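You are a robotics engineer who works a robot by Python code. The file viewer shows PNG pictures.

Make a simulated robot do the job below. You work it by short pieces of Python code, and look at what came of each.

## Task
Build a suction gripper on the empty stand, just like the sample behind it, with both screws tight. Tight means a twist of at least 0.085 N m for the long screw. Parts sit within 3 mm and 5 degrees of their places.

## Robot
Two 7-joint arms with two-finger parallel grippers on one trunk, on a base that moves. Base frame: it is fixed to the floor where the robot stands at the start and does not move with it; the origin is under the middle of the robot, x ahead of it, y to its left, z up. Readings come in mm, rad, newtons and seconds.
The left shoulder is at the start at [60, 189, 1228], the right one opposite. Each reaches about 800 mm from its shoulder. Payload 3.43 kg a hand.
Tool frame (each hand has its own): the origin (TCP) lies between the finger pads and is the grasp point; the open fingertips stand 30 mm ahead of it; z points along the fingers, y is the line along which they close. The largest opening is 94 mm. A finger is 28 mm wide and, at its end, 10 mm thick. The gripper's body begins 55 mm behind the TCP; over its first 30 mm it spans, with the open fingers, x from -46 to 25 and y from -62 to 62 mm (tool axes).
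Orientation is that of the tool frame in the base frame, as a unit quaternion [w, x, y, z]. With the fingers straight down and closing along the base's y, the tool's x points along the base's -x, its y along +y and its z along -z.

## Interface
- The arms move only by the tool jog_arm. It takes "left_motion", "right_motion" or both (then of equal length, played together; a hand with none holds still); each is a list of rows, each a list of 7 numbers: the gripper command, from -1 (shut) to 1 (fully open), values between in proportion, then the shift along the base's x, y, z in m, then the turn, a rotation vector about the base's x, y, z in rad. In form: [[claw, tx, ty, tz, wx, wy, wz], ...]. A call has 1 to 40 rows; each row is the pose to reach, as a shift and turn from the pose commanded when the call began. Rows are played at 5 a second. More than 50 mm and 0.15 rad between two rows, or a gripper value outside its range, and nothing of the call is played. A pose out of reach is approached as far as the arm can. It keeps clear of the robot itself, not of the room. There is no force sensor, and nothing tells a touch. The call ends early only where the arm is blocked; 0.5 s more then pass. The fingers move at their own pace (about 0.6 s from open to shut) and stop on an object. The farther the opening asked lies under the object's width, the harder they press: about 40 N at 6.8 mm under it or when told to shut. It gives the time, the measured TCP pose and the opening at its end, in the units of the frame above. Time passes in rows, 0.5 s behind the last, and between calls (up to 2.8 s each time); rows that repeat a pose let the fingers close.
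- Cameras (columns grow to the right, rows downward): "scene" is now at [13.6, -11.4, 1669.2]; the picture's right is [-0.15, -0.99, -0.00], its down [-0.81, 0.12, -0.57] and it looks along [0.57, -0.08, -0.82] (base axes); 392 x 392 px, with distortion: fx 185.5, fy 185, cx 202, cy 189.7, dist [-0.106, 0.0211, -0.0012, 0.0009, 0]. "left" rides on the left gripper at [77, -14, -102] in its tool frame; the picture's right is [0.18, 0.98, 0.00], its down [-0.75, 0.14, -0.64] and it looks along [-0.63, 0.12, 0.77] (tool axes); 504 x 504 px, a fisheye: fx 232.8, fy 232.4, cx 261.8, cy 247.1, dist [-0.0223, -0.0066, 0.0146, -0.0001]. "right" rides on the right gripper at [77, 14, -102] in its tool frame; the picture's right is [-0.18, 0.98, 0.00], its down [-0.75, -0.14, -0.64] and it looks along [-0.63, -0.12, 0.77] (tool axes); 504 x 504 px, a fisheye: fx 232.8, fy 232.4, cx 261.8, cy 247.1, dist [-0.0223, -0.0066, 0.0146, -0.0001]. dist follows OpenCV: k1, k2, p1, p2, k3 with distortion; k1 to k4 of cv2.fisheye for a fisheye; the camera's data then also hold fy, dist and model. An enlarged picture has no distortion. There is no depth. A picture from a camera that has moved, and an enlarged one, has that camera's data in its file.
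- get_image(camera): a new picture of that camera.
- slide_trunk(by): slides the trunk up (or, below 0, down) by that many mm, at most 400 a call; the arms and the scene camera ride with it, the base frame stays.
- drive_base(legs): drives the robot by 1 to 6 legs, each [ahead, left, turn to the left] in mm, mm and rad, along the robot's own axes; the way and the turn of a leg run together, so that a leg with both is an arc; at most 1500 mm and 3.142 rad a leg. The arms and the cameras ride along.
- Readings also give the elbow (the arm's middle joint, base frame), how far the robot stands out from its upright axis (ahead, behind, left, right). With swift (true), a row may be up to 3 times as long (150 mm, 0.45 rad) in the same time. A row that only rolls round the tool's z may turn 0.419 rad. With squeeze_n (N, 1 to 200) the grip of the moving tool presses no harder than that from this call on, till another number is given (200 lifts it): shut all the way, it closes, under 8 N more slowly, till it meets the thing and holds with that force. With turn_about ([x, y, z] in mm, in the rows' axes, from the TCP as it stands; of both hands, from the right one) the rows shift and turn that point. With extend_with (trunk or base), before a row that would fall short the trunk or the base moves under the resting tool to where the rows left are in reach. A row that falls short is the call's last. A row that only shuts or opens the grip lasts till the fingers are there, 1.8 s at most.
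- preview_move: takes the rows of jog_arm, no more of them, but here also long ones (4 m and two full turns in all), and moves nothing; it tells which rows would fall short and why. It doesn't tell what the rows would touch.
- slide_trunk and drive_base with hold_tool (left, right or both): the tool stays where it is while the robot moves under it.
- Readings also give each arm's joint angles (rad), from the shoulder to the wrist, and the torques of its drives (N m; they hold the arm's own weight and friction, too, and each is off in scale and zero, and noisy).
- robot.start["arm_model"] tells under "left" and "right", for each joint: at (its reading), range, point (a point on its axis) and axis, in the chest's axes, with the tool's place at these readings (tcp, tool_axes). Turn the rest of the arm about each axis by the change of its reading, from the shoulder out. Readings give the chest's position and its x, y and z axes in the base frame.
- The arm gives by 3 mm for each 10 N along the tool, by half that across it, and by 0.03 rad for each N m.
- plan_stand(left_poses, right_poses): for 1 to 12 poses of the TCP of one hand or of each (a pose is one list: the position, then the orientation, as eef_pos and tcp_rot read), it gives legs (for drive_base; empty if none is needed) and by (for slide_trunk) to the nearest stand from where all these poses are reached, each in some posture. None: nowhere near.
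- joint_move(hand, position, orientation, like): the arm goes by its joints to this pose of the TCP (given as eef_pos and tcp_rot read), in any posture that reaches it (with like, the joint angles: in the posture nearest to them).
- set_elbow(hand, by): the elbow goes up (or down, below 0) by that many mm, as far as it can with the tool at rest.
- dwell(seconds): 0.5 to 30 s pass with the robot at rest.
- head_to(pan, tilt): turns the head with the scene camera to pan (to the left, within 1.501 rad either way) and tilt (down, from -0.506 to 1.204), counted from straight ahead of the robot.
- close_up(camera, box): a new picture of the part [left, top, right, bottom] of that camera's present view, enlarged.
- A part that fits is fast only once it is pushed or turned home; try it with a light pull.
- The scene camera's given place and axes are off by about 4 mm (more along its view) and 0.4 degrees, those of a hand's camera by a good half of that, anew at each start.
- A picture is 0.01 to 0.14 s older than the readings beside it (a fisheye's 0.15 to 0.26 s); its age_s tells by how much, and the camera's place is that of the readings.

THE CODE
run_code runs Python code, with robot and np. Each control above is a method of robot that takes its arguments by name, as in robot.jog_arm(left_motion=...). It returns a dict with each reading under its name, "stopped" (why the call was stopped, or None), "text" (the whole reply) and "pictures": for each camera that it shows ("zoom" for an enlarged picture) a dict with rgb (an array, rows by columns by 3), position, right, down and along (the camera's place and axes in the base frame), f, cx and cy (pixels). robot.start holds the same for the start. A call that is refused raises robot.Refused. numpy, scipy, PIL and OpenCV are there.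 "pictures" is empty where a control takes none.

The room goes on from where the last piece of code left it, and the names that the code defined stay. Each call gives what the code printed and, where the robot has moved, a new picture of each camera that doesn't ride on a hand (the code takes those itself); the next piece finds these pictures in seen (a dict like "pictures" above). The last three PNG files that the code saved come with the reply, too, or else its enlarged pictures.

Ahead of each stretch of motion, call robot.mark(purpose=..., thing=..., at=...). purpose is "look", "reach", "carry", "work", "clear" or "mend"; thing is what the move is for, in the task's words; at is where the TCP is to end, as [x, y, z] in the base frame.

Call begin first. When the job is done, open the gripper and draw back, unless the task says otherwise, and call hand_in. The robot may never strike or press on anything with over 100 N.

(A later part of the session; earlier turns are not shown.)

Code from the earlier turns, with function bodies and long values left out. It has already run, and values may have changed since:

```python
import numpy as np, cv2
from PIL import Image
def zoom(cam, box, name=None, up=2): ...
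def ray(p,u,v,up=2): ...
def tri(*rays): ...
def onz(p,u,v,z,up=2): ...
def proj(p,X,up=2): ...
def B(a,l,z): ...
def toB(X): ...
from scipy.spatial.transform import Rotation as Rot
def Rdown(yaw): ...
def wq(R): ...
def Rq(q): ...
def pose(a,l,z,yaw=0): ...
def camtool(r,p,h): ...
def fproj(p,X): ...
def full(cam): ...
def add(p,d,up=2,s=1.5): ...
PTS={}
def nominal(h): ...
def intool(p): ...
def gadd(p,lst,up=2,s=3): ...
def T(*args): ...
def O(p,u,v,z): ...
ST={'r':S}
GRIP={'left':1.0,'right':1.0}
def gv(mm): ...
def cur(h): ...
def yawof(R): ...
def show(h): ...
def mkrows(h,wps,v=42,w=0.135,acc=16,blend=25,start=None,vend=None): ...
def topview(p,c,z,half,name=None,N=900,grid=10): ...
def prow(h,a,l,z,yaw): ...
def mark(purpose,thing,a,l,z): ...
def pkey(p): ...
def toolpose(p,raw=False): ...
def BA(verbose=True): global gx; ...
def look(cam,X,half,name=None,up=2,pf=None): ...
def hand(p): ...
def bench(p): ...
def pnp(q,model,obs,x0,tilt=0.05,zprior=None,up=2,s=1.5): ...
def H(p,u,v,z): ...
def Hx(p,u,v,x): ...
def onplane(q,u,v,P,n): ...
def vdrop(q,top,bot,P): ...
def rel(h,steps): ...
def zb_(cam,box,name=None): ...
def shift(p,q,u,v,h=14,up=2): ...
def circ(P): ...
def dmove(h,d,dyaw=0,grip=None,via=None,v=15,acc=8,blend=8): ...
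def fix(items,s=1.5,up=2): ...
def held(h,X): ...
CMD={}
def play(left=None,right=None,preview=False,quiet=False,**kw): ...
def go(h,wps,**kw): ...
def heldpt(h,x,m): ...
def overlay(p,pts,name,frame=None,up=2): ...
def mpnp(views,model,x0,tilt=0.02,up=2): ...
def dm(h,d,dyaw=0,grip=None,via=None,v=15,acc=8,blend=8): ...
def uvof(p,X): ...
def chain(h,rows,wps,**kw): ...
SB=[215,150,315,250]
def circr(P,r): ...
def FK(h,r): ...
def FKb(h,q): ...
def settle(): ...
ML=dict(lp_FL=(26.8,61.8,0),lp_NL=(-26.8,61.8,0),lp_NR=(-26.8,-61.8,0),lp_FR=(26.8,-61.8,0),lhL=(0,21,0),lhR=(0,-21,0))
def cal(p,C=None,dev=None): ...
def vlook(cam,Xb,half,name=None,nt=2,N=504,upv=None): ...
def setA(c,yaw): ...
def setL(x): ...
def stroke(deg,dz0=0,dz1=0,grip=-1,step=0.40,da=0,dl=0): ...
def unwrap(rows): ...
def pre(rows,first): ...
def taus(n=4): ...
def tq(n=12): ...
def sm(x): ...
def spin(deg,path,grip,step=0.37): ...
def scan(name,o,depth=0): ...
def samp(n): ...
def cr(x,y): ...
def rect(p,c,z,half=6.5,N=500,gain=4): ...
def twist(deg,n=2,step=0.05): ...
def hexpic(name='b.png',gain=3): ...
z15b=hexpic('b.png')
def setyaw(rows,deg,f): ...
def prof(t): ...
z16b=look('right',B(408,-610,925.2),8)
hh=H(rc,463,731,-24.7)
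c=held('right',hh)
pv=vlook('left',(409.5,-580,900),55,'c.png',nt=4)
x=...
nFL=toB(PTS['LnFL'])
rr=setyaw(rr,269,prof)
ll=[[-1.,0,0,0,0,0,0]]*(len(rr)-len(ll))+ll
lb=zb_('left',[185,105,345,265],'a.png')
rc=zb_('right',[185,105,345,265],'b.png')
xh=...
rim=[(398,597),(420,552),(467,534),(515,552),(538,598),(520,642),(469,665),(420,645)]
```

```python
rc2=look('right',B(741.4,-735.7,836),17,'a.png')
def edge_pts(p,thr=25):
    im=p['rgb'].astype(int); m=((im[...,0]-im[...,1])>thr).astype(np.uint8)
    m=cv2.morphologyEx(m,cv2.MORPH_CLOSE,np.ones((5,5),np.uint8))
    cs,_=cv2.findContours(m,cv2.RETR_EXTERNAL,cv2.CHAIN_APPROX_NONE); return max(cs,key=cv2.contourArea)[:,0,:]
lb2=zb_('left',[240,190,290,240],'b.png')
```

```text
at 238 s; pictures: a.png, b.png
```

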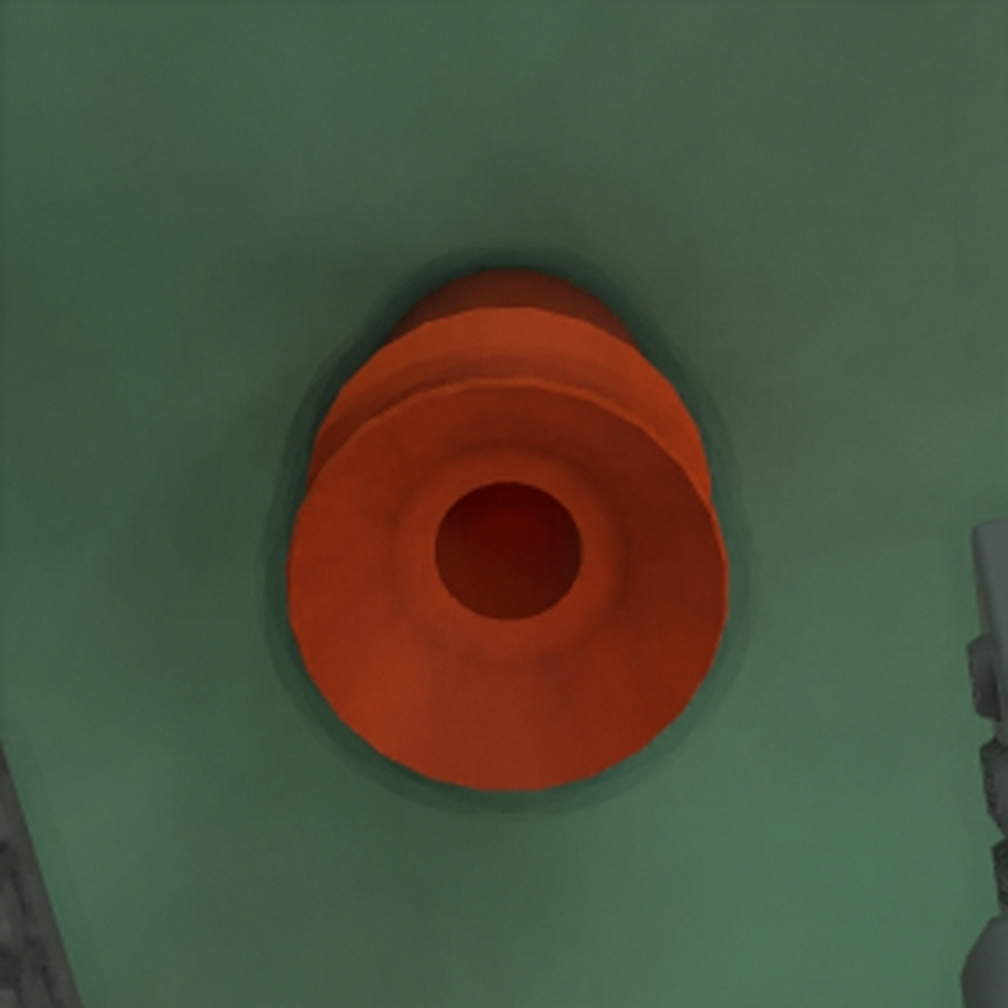

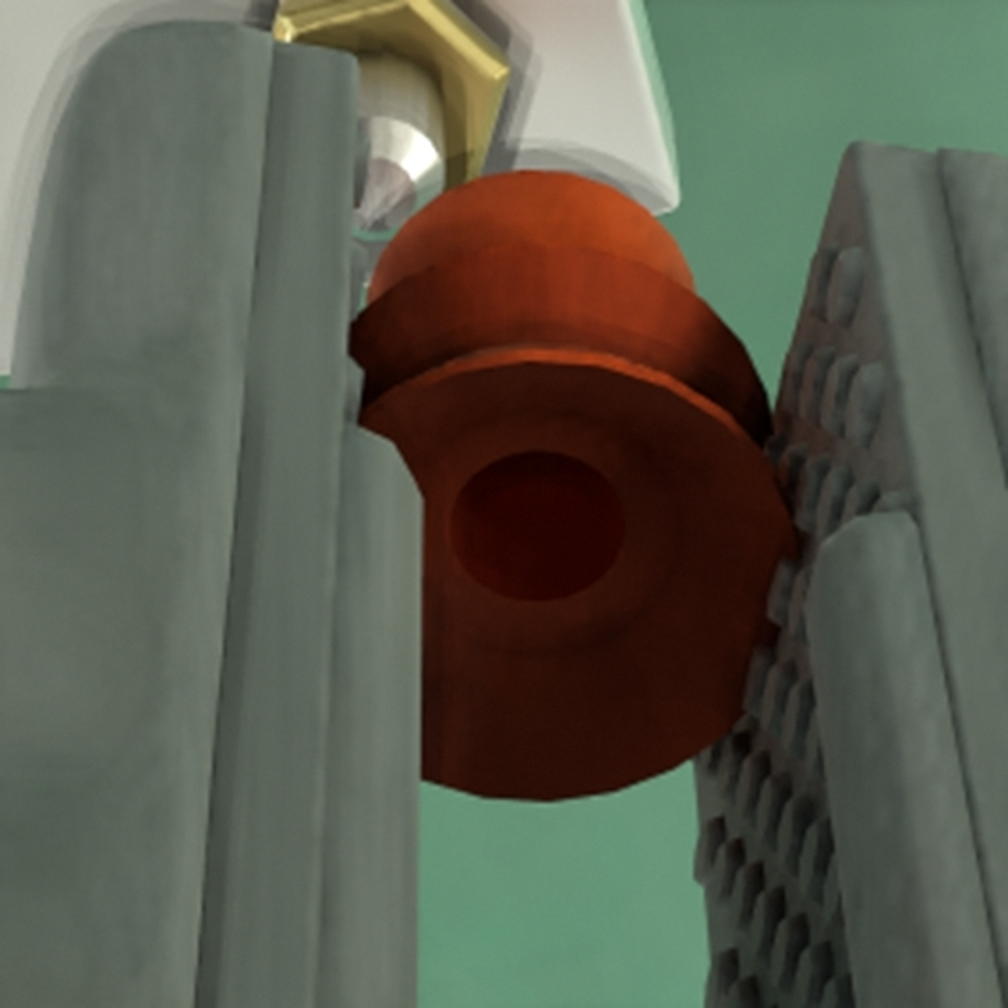

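```python
rimC=[(288,580),(302,508),(400,405),(508,378),(600,397),(690,470),(728,585),(700,685),(620,762),(510,792),(400,765),(322,690)]
holeC=[(434,551),(508,481),(582,551),(508,620)]
footC=[(395,338),(440,288),(508,268),(580,290),(630,340)]
belC=[(308,480),(330,402),(400,338),(508,307),(620,338),(690,415),(711,485)]
for z in (841,842,843,844): print('rim',z,circ([O(rc2,u,v,z) for u,v in rimC]))
for z in (836,838,840): print('hole',z,circ([O(rc2,u,v,z) for u,v in holeC]))
for z in (832,834,836): print('bel',z,circ([O(rc2,u,v,z) for u,v in belC]))
print('foot',circ([O(rc2,u,v,821.15) for u,v in footC]),circr([O(rc2,u,v,821.15) for u,v in footC],6.5),circr([O(rc2,u,v,821.15) for u,v in footC],6.8))
rimB=[(365,415),(440,368),(540,352),(640,372),(735,425),(795,530),(740,720),(680,768),(610,793),(540,801),(430,780)]
holeB=[(449,525),(538,451),(626,525),(538,601)]
footB=[(370,290),(410,218),(470,183),(535,170),(610,187),(665,232),(693,285)]
for z in (-15,-16,-17): print('rimB',z,circ([H(lb2,u,v,z) for u,v in rimB]))
for z in (-19,-20,-21,-22): print('holeB',z,circ([H(lb2,u,v,z) for u,v in holeB]))
for z in (-37,-38,-39): print('footB',z,circ([H(lb2,u,v,z) for u,v in footB]))
```

```text
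rim 841 [742.34, -735.1, 9.9, 0.06]
rim 842 [741.94, -735.36, 9.84, 0.06]
rim 843 [741.54, -735.63, 9.78, 0.06]
rim 844 [741.15, -735.89, 9.71, 0.06]
hole 836 [742.67, -734.93, 3.4, 0.0]
hole 838 [741.89, -735.44, 3.36, 0.0]
hole 840 [741.12, -735.95, 3.32, 0.0]
bel 832 [742.31, -735.17, 9.46, 0.06]
bel 834 [741.55, -735.67, 9.35, 0.06]
bel 836 [740.8, -736.16, 9.23, 0.06]
foot [741.75, -735.5, 6.39, 0.05] [741.87, -735.42, 0.06] [742.18, -735.2, 0.12]
rimB -15 [-1.25, -0.39, 9.79, 0.09]
rimB -16 [-0.61, -0.25, 9.88, 0.09]
rimB -17 [0.02, -0.1, 9.96, 0.09]
holeB -19 [-1.36, -0.39, 3.34, 0.01]
holeB -20 [-0.75, -0.25, 3.36, 0.01]
holeB -21 [-0.13, -0.11, 3.39, 0.01]
holeB -22 [0.49, 0.03, 3.42, 0.01]
footB -37 [-0.11, -0.09, 6.87, 0.03]
footB -38 [0.43, 0.04, 6.92, 0.04]
footB -39 [0.98, 0.16, 6.97, 0.04]
at 238 s; pictures: none, as the robot has not moved
```

```python
P,_=cur('right'); c=toB(P); p0=toB(CMD['right'][0]); print(c,p0)
d=np.array([741.8,-735.45,857.8])-c; t=p0+d*np.array([0.8,0.8,1])+np.array([0,0,0])
mark('reach','suction cup',741.8,-735.5,857.8)
rows=go('right',[((t[0],t[1],t[2]+18),None,gv(32)),(tuple(t),None,gv(30),9)],v=16,acc=8,blend=8)
last=rows[-1]; rows+=[last,[-1.]+last[1:],[-1.]+last[1:]]
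play(right=rows); 
rc3=zb_('right',[225,190,275,240],'a.png')
```

```text
[ 742.9 -733.   897.9] [ 743.  -734.6  899.5]
9 rows, t 240.3 stopped None
right TCP(bench) [743.68, -734.96, 859.69] yaw 45.12 tilt mrad [-6.5, 2.4] gap 17.3 read [ 742.8 -735.3  857.9] q [-0.012, 1.574, -0.093, 1.086, 0.002, 0.576, -0.766] tau [-1.08, -16.5, -8.43, -3.61, 0.07, -0.12, 0.11]
   meas-cmd [1.6 1.6 0.3] [ 3.8  2.3 -0.2]
at 240 s; pictures: scene, a.png
```

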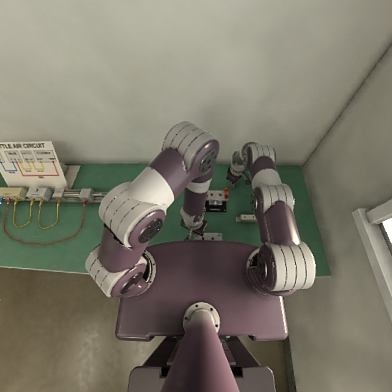

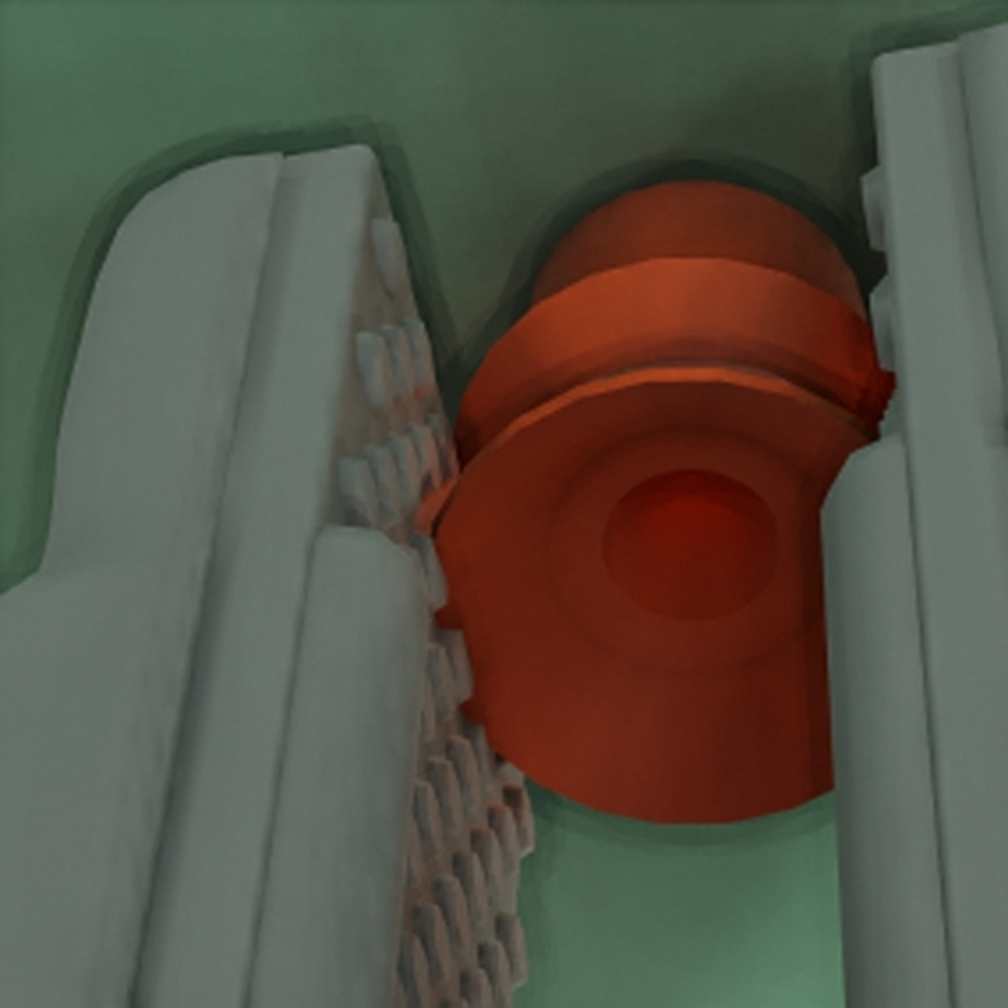

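```python
rimC=[(418,525),(500,422),(600,378),(700,368),(780,380),(870,425),(832,790),(770,815),(690,825),(600,813),(525,778),(465,712),(437,620)]
holeC=[(603,545),(691,470),(779,545),(691,620)]
footC=[(535,295),(575,225),(640,190),(700,181),(770,197),(825,240),(860,300)]
for z in (-15,-16,-17): print('rim',z,circ([H(rc3,u,v,z) for u,v in rimC]))
for z in (-19,-20,-21,-22): print('hole',z,circ([H(rc3,u,v,z) for u,v in holeC]))
for z in (-36,-37,-38,-39): print('foot',z,circ([H(rc3,u,v,z) for u,v in footC]))
mark('carry','suction cup: to the stand',505,-755,935)
rows=go('right',[((740,-737,925),None,None,25),((640,-755,935),50,None),((505,-755,935),55,None)],v=40,acc=12,blend=30)
play(right=rows)
print(robot.plan_stand.__doc__)
```

```text
rim -15 [-1.12, 0.4, 9.9, 0.24]
rim -16 [-0.47, 0.28, 9.99, 0.24]
rim -17 [0.18, 0.16, 10.07, 0.25]
hole -19 [-1.09, 0.4, 3.28, 0.0]
hole -20 [-0.46, 0.28, 3.31, 0.0]
hole -21 [0.17, 0.17, 3.33, 0.0]
hole -22 [0.8, 0.05, 3.36, 0.0]
foot -36 [-0.45, 0.45, 6.77, 0.05]
foot -37 [0.1, 0.35, 6.82, 0.05]
foot -38 [0.66, 0.25, 6.87, 0.06]
foot -39 [1.21, 0.14, 6.92, 0.06]
12 rows, t 243.1 stopped None
right TCP(bench) [507.24, -755.41, 936.31] yaw 54.83 tilt mrad [1.0, 2.8] gap 17.3 read [ 506.8 -756.5  936. ] q [0.042, 0.894, 0.351, 2.124, -0.01, -0.229, -0.974] tau [-0.98, -11.53, -4.59, 0.48, 0.02, -0.16, 0.12]
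   meas-cmd [ 2.2 -0.4  1.3] [ 2.8 -1.  -3. ]
None
at 243 s; pictures: scene
```

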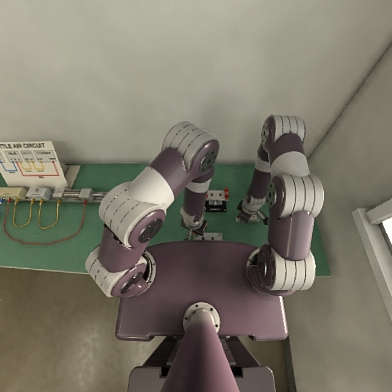

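```python
mark('carry','suction cup: back the base to give the arms room',429,-532,977)
r=robot.drive_base(legs=[[-100,0,0]],hold_tool='both'); ST['r']=r; print(r['text'])
settle()
for h in ('left','right'): CMD[h]=cur(h); show(h)
lb=zb_('left',[185,105,345,265],'a.png')
sv=vlook('right',(412,-580,905),60,'c.png',nt=4)
```

```text
t: 245.8
left_eef_pos: [611.3, -309.3, 976.6]
left_tcp_rot: [-0.002, 0.014, 1.0, -0.001]
left_finger_gap: 17.3
left_joint angles: [-0.52, 0.838, 0.241, 1.988, 0.014, 0.079, 0.044]
left_joint torques: [0.24, -12.19, -6.54, -0.32, -0.06, -0.1, 0.05]
left_elbow: [557.0, -304.6, 1447.2]
right_eef_pos: [770.7, -481.7, 935.4]
right_tcp_rot: [0.002, -0.637, 0.771, 0.001]
right_finger_gap: 17.3
right_joint angles: [0.03, 0.986, 0.246, 1.801, 0.024, 0.106, -0.997]
right_joint torques: [-0.89, -13.36, -6.03, -1.18, 0.16, -0.19, 0.07]
right_elbow: [710.2, -505.4, 1407.0]
trunk travel left (down, up): [-870.0, 120.0]
robot x, y, heading: [303.2, -479.9, 0.442]
stands out: [473.0, 263.0, 277.0, 279.0]
chest position: [309.8, -479.0, 1297.3]
chest axes: [[0.9055, 0.4244, -0.0014], [-0.4244, 0.9055, 0.0006], [0.0015, 0.0, 1.0]]
head pan, tilt: [-0.002, 1.051]
left TCP(bench) [429.85, -532.66, 976.58] yaw -25.56 tilt mrad [-4.0, 0.7] gap 17.3 read [ 431.  -532.5  976.6] q [-0.522, 0.838, 0.241, 1.99, 0.012, 0.075, 0.044] tau [0.15, -12.66, -6.7, -0.54, -0.08, 0.0, 0.02]
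right TCP(bench) [506.15, -755.2, 935.52] yaw 54.83 tilt mrad [0.6, 3.5] gap 17.3 read [ 505.9 -755.1  935.3] q [0.03, 0.984, 0.246, 1.803, 0.024, 0.105, -0.997] tau [-1.06, -13.27, -6.2, -1.36, 0.07, -0.08, 0.09]
at 246 s; pictures: scene, a.png, c.png
```

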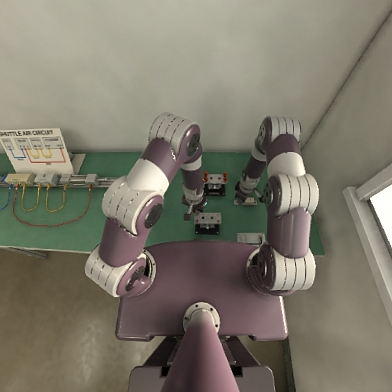

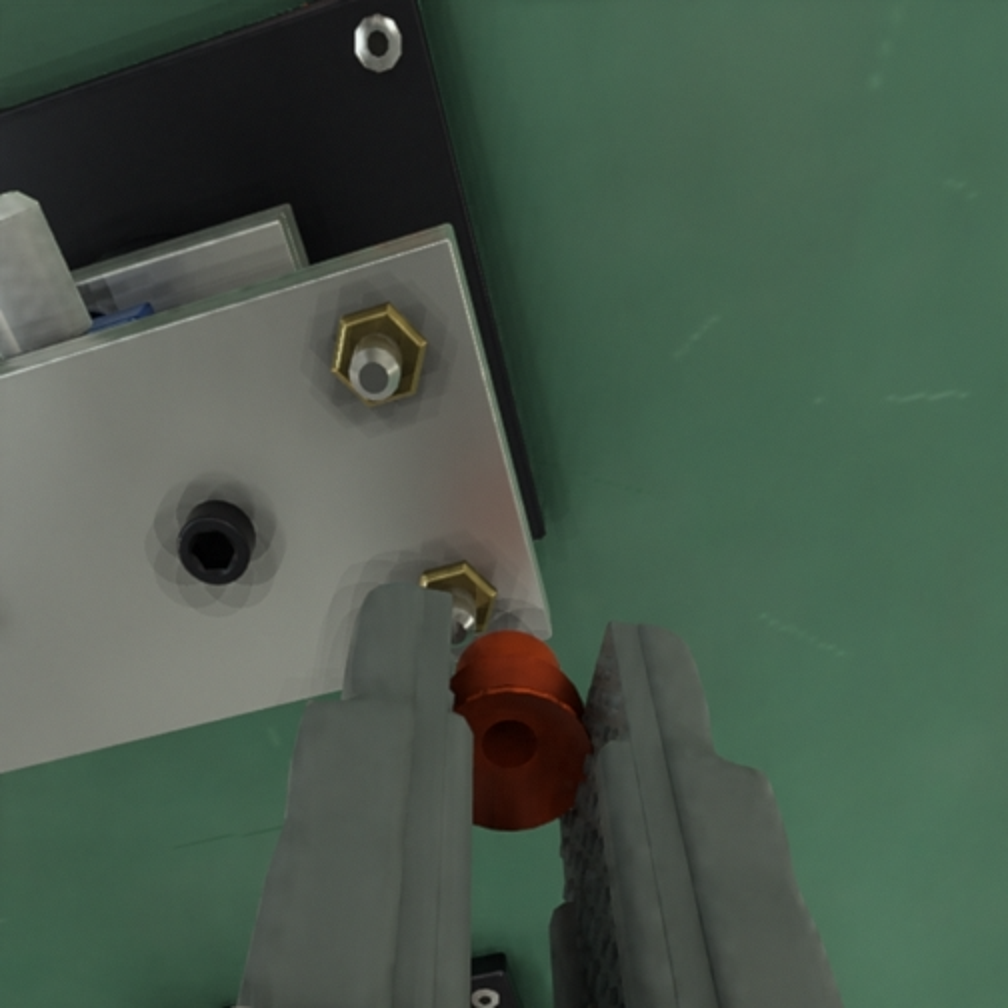

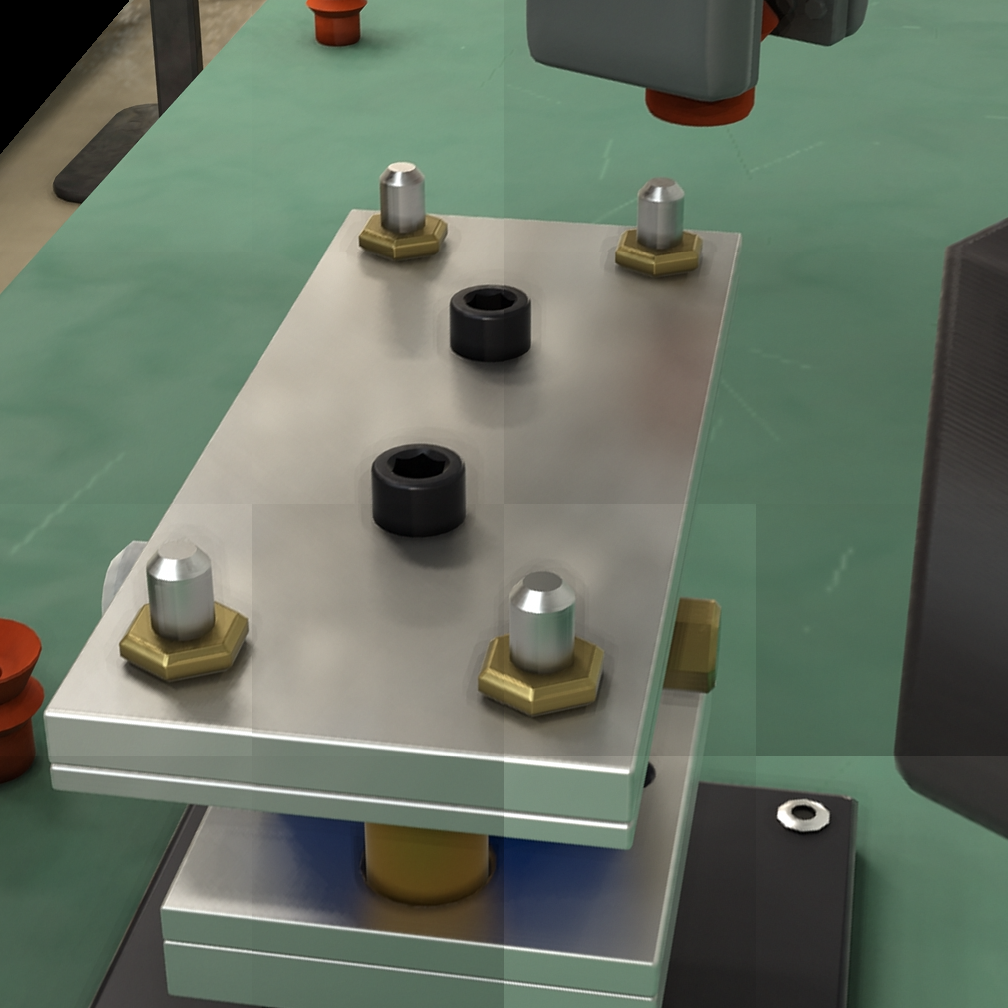

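```python
xh=pnp(hand(lb),ML,{'lp_NL':(449,240),'lp_FL':(551,636),'nNL':(374,378)},(-5,-55,-57,25.6),tilt=0.005,zprior=(-57.5,0.6))
n=xh[:3]+Rot.from_rotvec([0,0,xh[5]]).apply(ML['nFL']); print(n, H(lb,458,627,n[2]))
fix([(sv,{'FL':(803,813)})])
xs=pnp(bench(sv),ML,{'lp_NR':(46,713),'lp_FR':(631,771),'lp_FL':(741,234),'lp_NL':(351,210),'nNL':(402,167),'nFL':(661,183),'nFR':(542,582),'nNR':(177,548)},(409.5,-588.5,919.3,0),tilt=0.01)
def h2b(h,v):
    y=yawof(cur(h)[1]); c,s=np.cos(y),np.sin(y); return np.array([c*v[0]-s*v[1],s*v[0]+c*v[1],v[2]])
cupB=np.array([-0.7,-0.2,-36.8])
d=h2b('left',n-cupB)+[0,0,2.5]; print(d)
```

```text
pos [5.59, -59.97, -57.6] rx,ry,yaw deg [-0.0, -0.02, 25.53] sd [0.31, 0.2, 0.5] [0.26, 0.27, 0.29] rms px 0.3
[ -0.6  -7.5 -46.6] [ -1.4  -7.  -46.6]
fix [0.85, 0.33, -0.07, 0.1, -0.37, -0.51] sd [0.4, 0.57, 0.51] res px [0.6, 0.1]
pos [409.61, -588.9, 919.52] rx,ry,yaw deg [-0.01, -0.06, -0.09] sd [0.11, 0.43, 0.24] [0.09, 0.16, 0.06] rms px 1.2
[-3.1 -6.6 -7.3]
at 246 s; pictures: none, as the robot has not moved
```

```python
d=np.array([-3.3,-6.4,-7.3]); p0=toB(CMD['left'][0])
mark('carry','suction cup: onto the far left nipple',*(p0+d))
play(left=rel('left',[(-1,d[0]*.35,d[1]*.35,-1.5),(-1,d[0]*.85,d[1]*.85,-5),(-1,*d)])); settle(); show('left')
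lb=zb_('left',SB,'a.png')
sv2=vlook('right',(426.6,-538.5,930),16,'b.png',nt=2)
sc=look('scene',B(426.6,-538.5,930),30,'c.png')
```

```text
3 rows, t 247.1 stopped None
left TCP(bench) [428.02, -538.72, 969.14] yaw -25.47 tilt mrad [-5.9, 0.5] gap 17.3 read [ 427.6 -540.4  969.6] q [-0.545, 0.859, 0.246, 1.972, 0.017, 0.066, 0.063] tau [-0.5, -12.81, -6.47, -0.3, -0.02, -0.02, -0.06]
   meas-cmd [ 1.5  0.3 -0.1] [-0.2  1.9  1.6]
left TCP(bench) [427.76, -538.62, 969.26] yaw -25.48 tilt mrad [-5.7, 0.3] gap 17.3 read [ 427.3 -540.3  969.7] q [-0.545, 0.859, 0.246, 1.972, 0.019, 0.066, 0.061] tau [0.11, -12.75, -6.8, -0.52, -0.04, 0.04, -0.01]
at 248 s; pictures: scene, a.png, b.png, c.png
```

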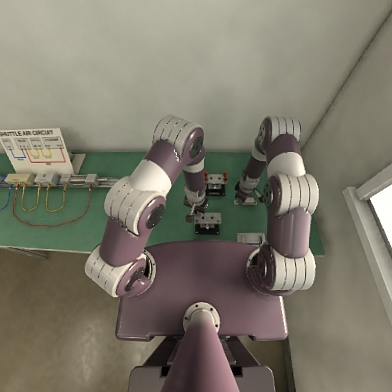

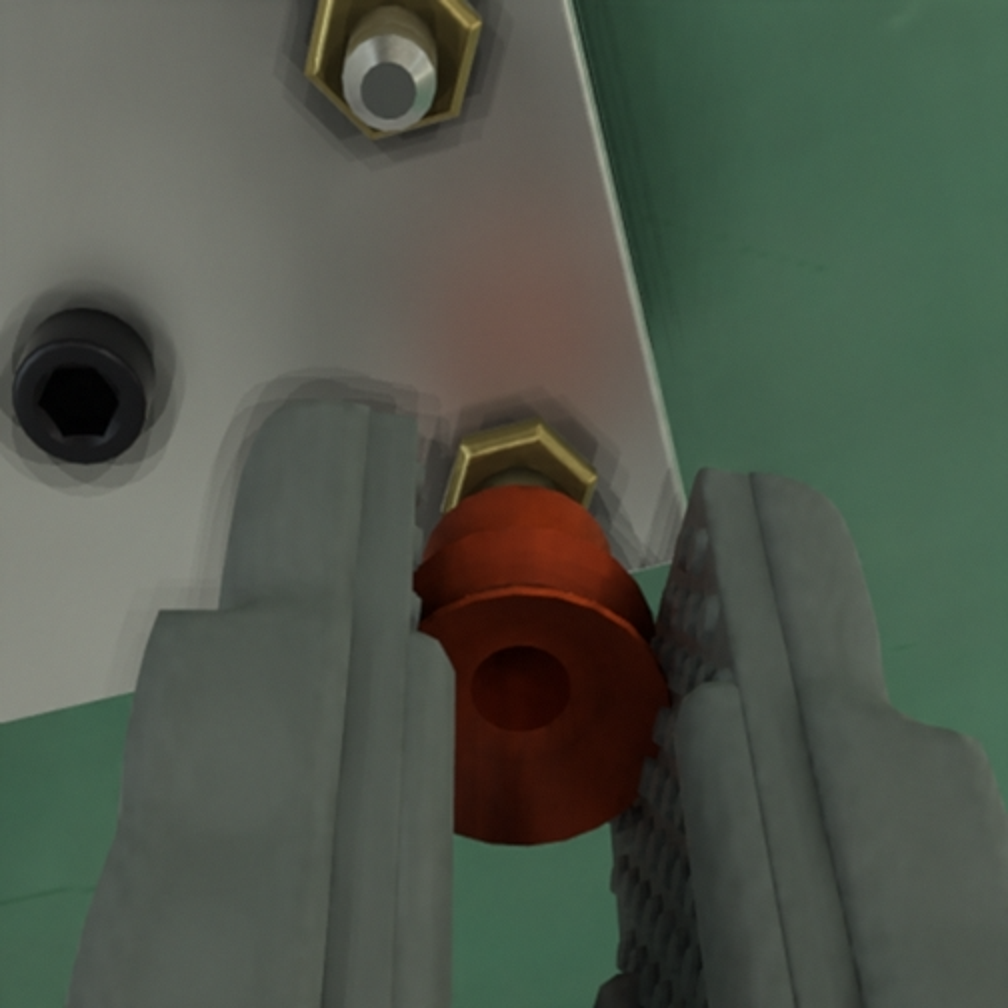

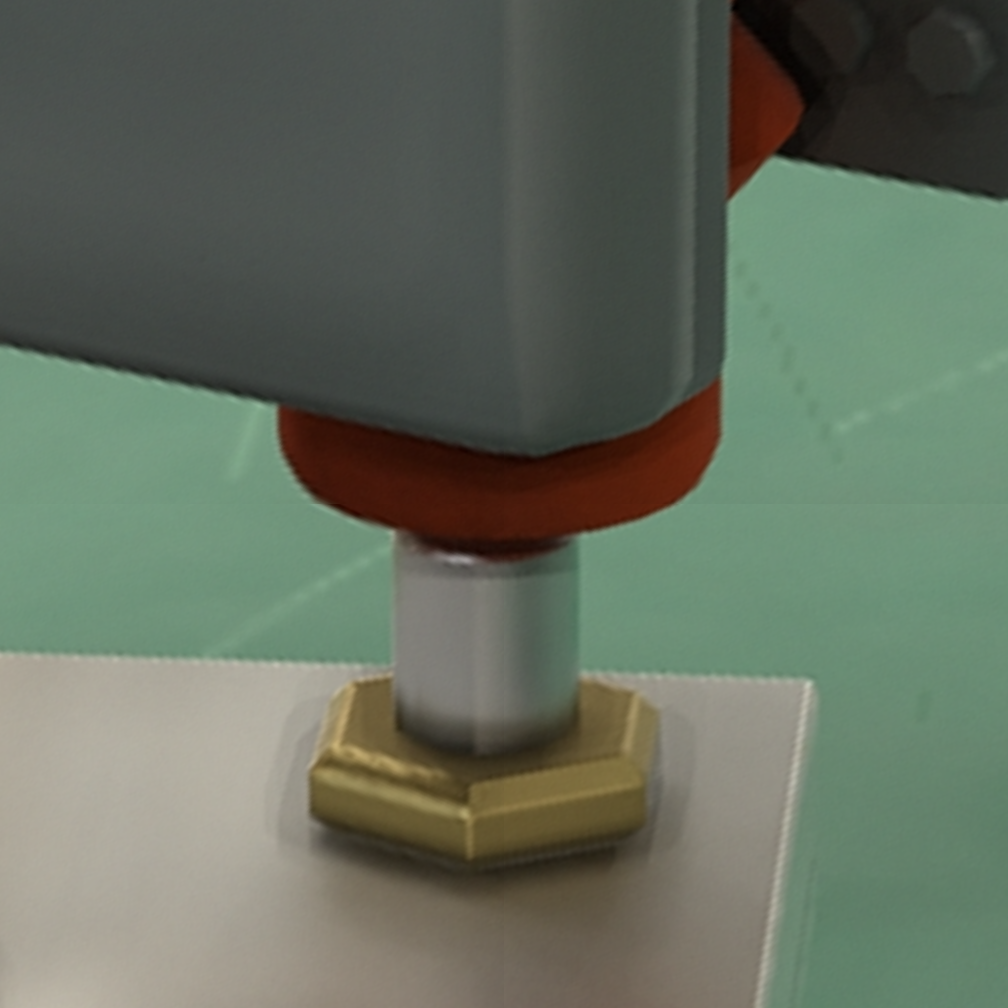

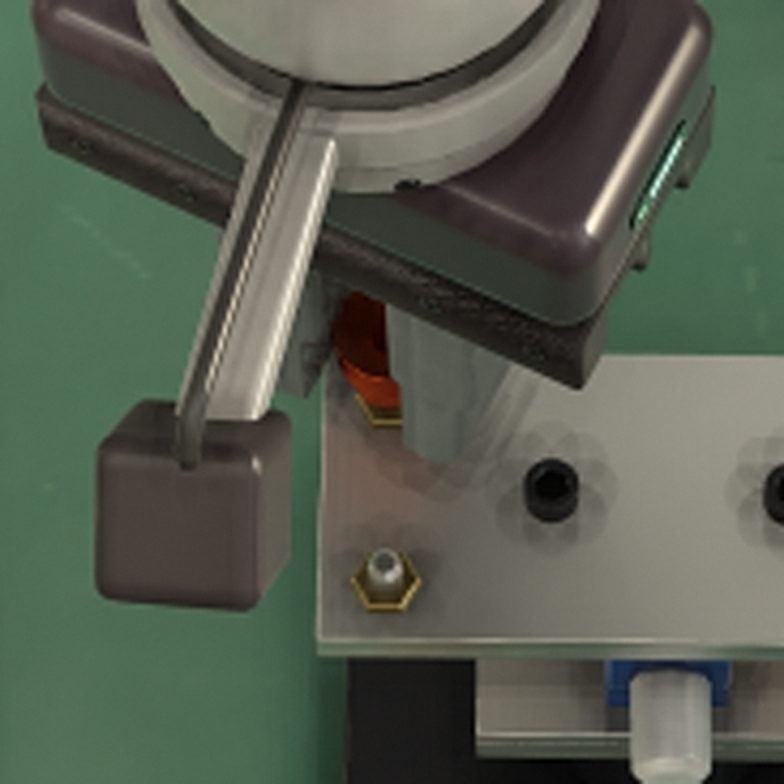

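```python
p0=toB(CMD['left'][0]); mark('work','suction cup: press it onto the nipple',p0[0]-.4,p0[1],p0[2]-10.3)
sv0=vlook('right',(412,-580,905),60,nt=4)
play(left=rel('left',[(-1,-0.4,0,-1),(-1,-0.4,0,-3),(-1,-0.4,0,-5.5),(-1,-0.4,0,-8),(-1,-0.4,0,-9.6),(-1,-0.4,0,-10.3)])); settle(); show('left')
lb=zb_('left',SB,'a.png')
sv2=vlook('right',(426.6,-538.5,930),16,'b.png',nt=2)
sv=vlook('right',(412,-580,905),60,'c.png',nt=4)
def stackshift(p,q): print({k:shift(p,q,*uv) for k,uv in {'NRcorner':(62,713),'nFR':(542,640),'nNL':(402,200),'headR':(418,490),'rivet':(803,813),'aNR':(166,915)}.items()})
stackshift(sv0,sv)
```

```text
6 rows, t 249.0 stopped None
left TCP(bench) [426.93, -537.12, 961.03] yaw -25.68 tilt mrad [-4.6, 0.9] gap 17.3 read [ 426.5 -538.5  958.8] q [-0.543, 0.883, 0.255, 1.955, 0.035, 0.051, 0.044] tau [0.89, -11.6, -5.82, -0.79, -0.19, -0.12, 0.05]
   meas-cmd [0.4 1.9 2.1] [ 0.2  0.1 -2.3]
left TCP(bench) [426.93, -537.06, 961.01] yaw -25.68 tilt mrad [-5.0, 0.5] gap 17.3 read [ 426.7 -538.5  958.8] q [-0.541, 0.883, 0.255, 1.955, 0.045, 0.052, 0.033] tau [0.16, -11.82, -6.17, -0.86, 0.05, -0.2, -0.06]
{'NRcorner': [0.41, -0.65, 0.99], 'nFR': [1.34, -0.19, 0.99], 'nNL': [0.21, 0.84, 0.98], 'headR': [-0.05, -0.02, 0.99], 'rivet': [-0.59, 0.67, 0.97], 'aNR': [0.04, 0.01, 1.0]}
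at 250 s; pictures: scene, a.png, b.png, c.png
```

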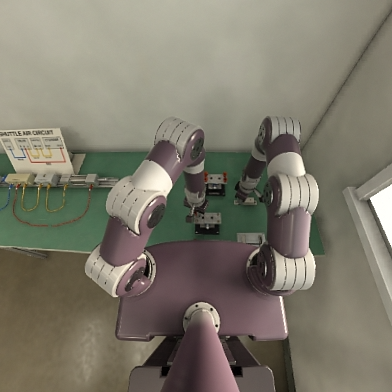

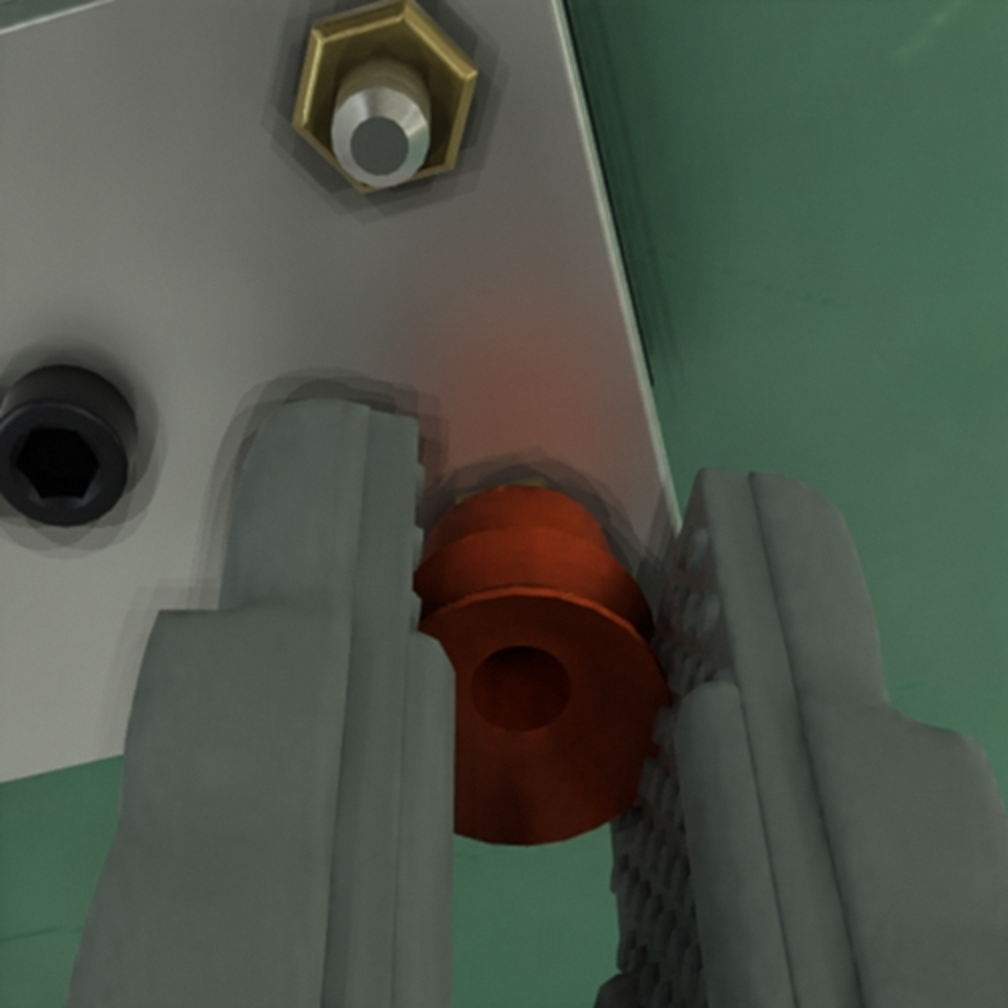

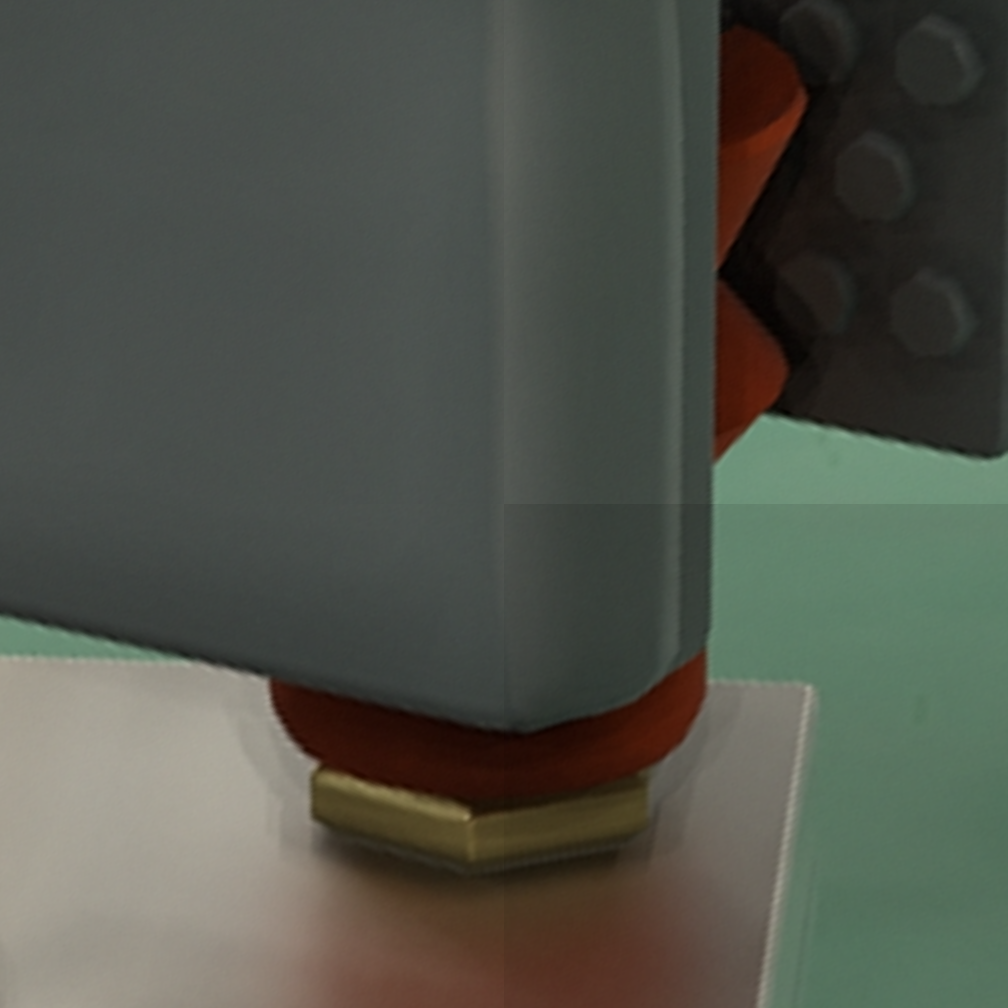

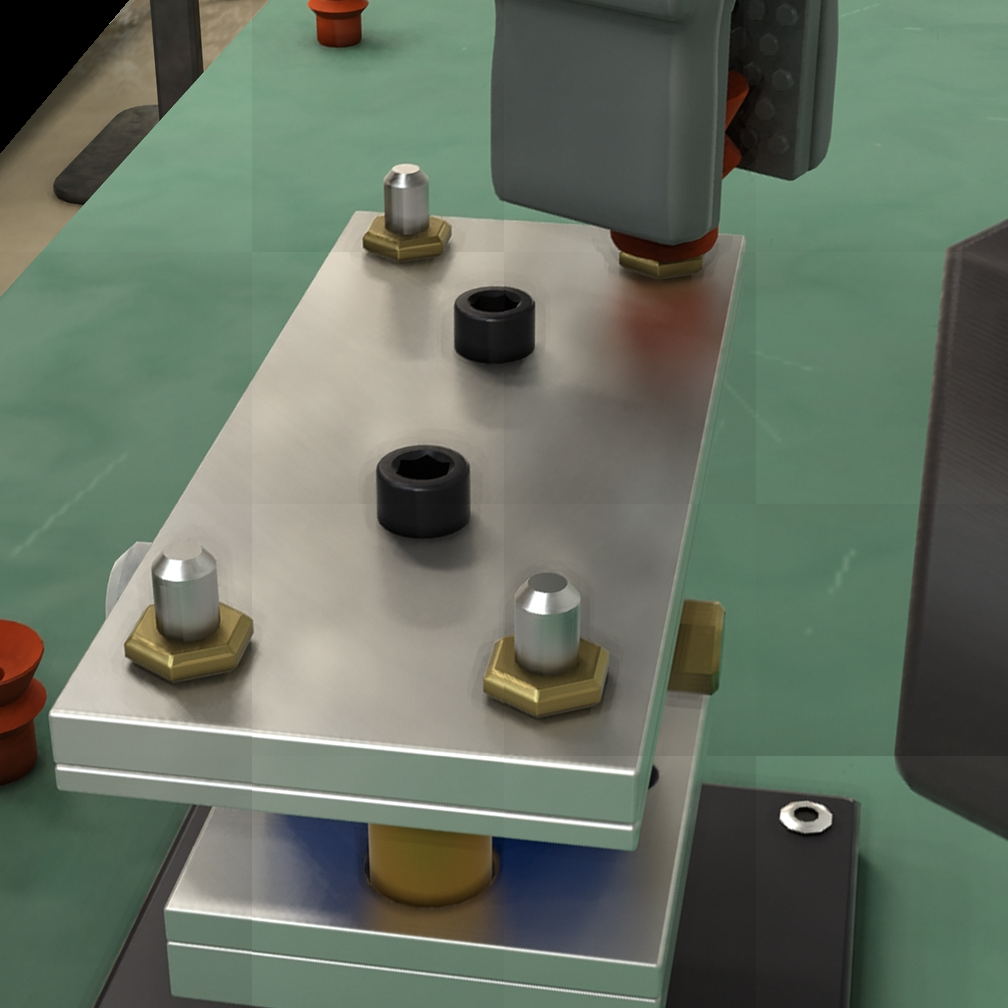

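```python
play(left=rel('left',[(-1,0,-0.3,-0.8),(-1,0,-0.4,-1.6),(-1,0,-0.4,-2.2)])); settle(); show('left')
lb=zb_('left',SB,'a.png')
sv2=vlook('right',(426.6,-538.5,930),16,'b.png',nt=2)
sv=vlook('right',(412,-580,905),60,'c.png',nt=4)
stackshift(sv0,sv)
```

```text
3 rows, t 250.3 stopped None
left TCP(bench) [426.96, -537.11, 961.05] yaw -25.68 tilt mrad [-4.3, 1.1] gap 17.3 read [ 426.5 -538.5  958.8] q [-0.543, 0.885, 0.253, 1.953, 0.023, 0.052, 0.056] tau [-0.91, -8.83, -4.8, -0.95, 0.01, -0.42, -0.04]
   meas-cmd [0.3 1.8 3.8] [ 0.4 -0.2 -1.9]
left TCP(bench) [426.96, -537.15, 961.06] yaw -25.70 tilt mrad [-4.3, 0.8] gap 17.3 read [ 426.6 -538.6  958.8] q [-0.543, 0.885, 0.253, 1.953, 0.026, 0.054, 0.052] tau [-0.5, -10.04, -5.26, -0.88, -0.05, -0.43, 0.04]
{'NRcorner': [0.07, -0.06, 1.0], 'nFR': [0.71, 0.03, 0.99], 'nNL': [0.13, 0.0, 0.99], 'headR': [-0.07, -0.12, 0.99], 'rivet': [-0.38, -0.91, 0.96], 'aNR': [-0.15, 0.04, 1.0]}
at 251 s; pictures: scene, a.png, b.png, c.png
```

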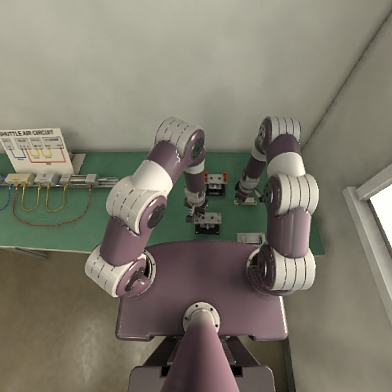

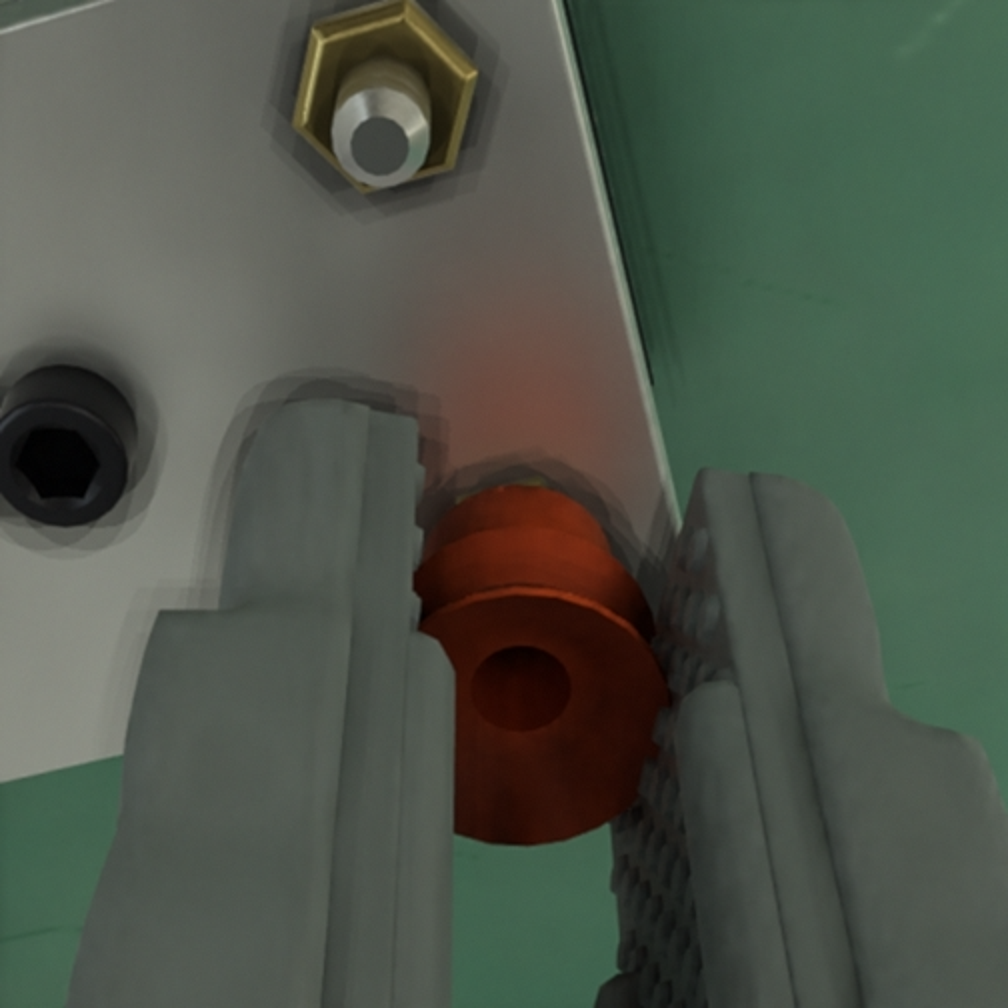

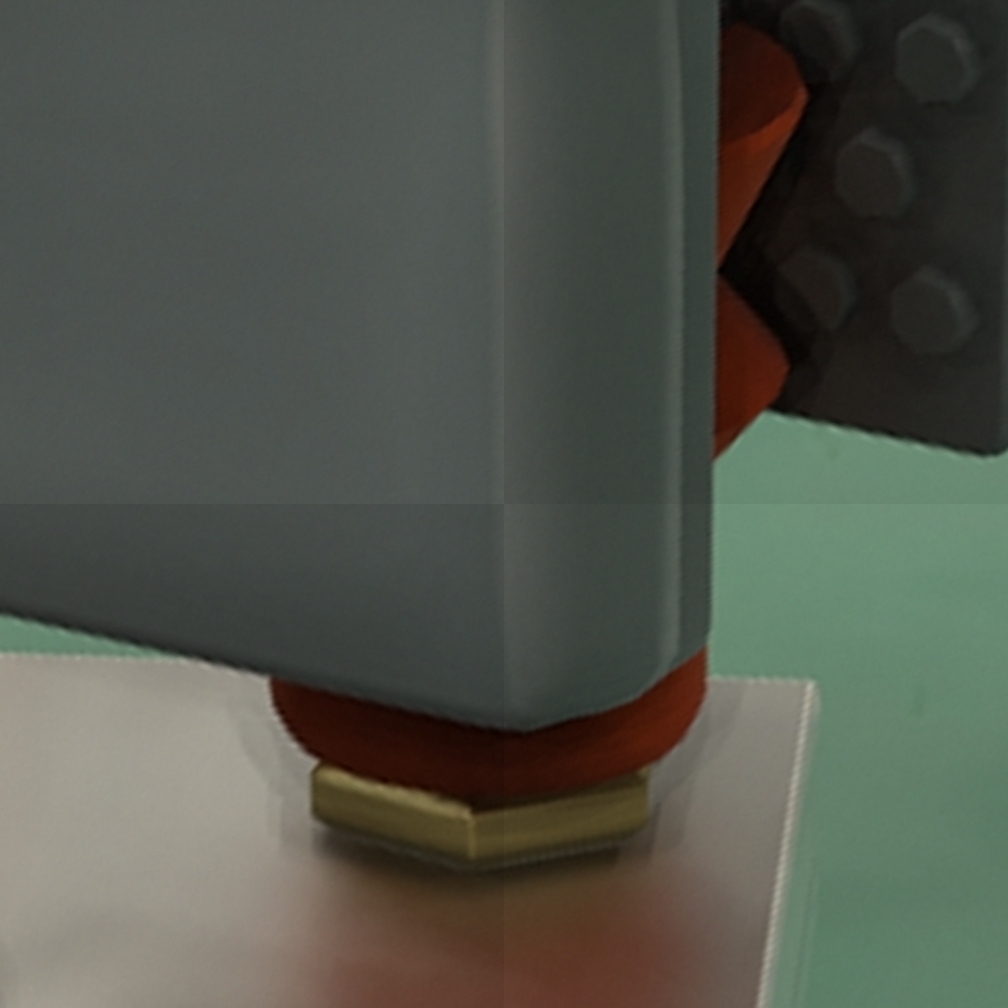

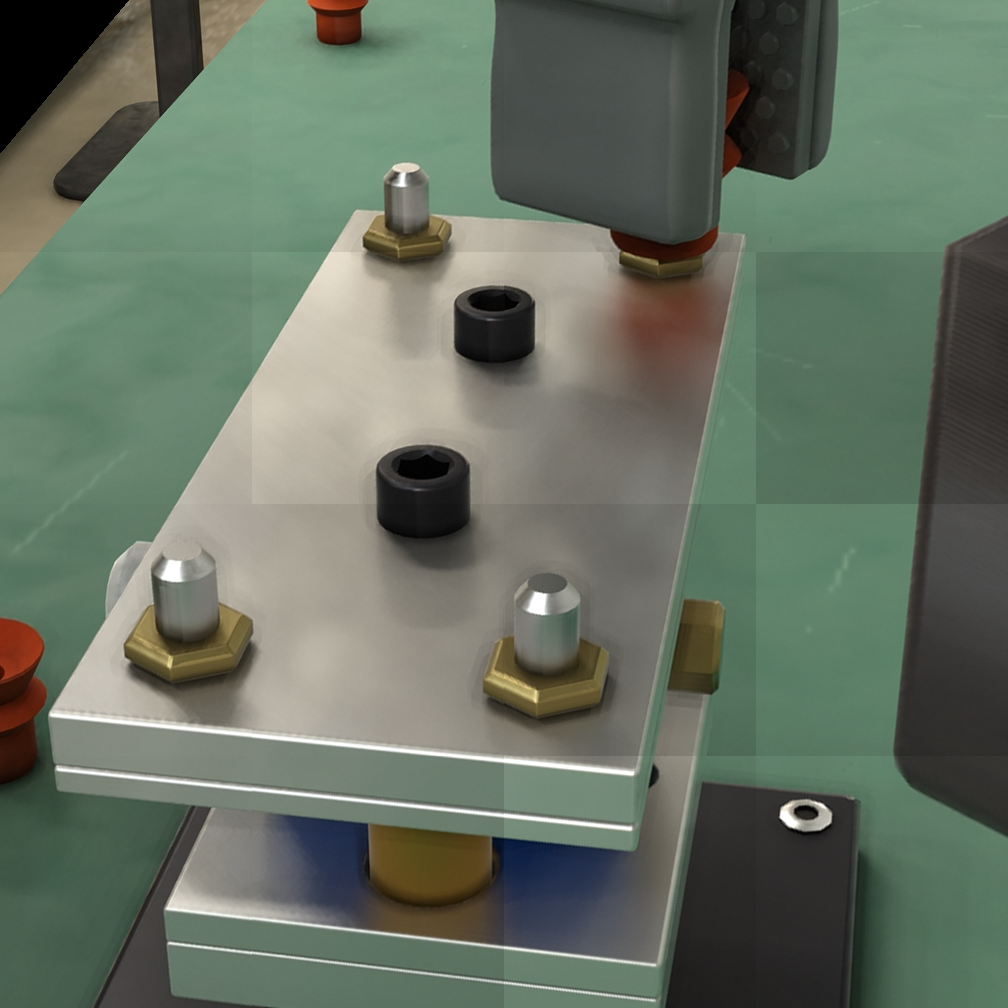

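```python
s1=vlook('right',(612,-678,930),16,'a.png',nt=2)
s2=vlook('left',(612,-578,930),16,'b.png',nt=2)
s3=vlook('left',(629,-628,920),70,'c.png',nt=3)
print(toB(s1['position']),toB(s2['position']))
```

```text
[ 450.1 -810.1 1037.7] [ 351.8 -516.4 1063.7]
at 251 s; pictures: a.png, b.png, c.png
```

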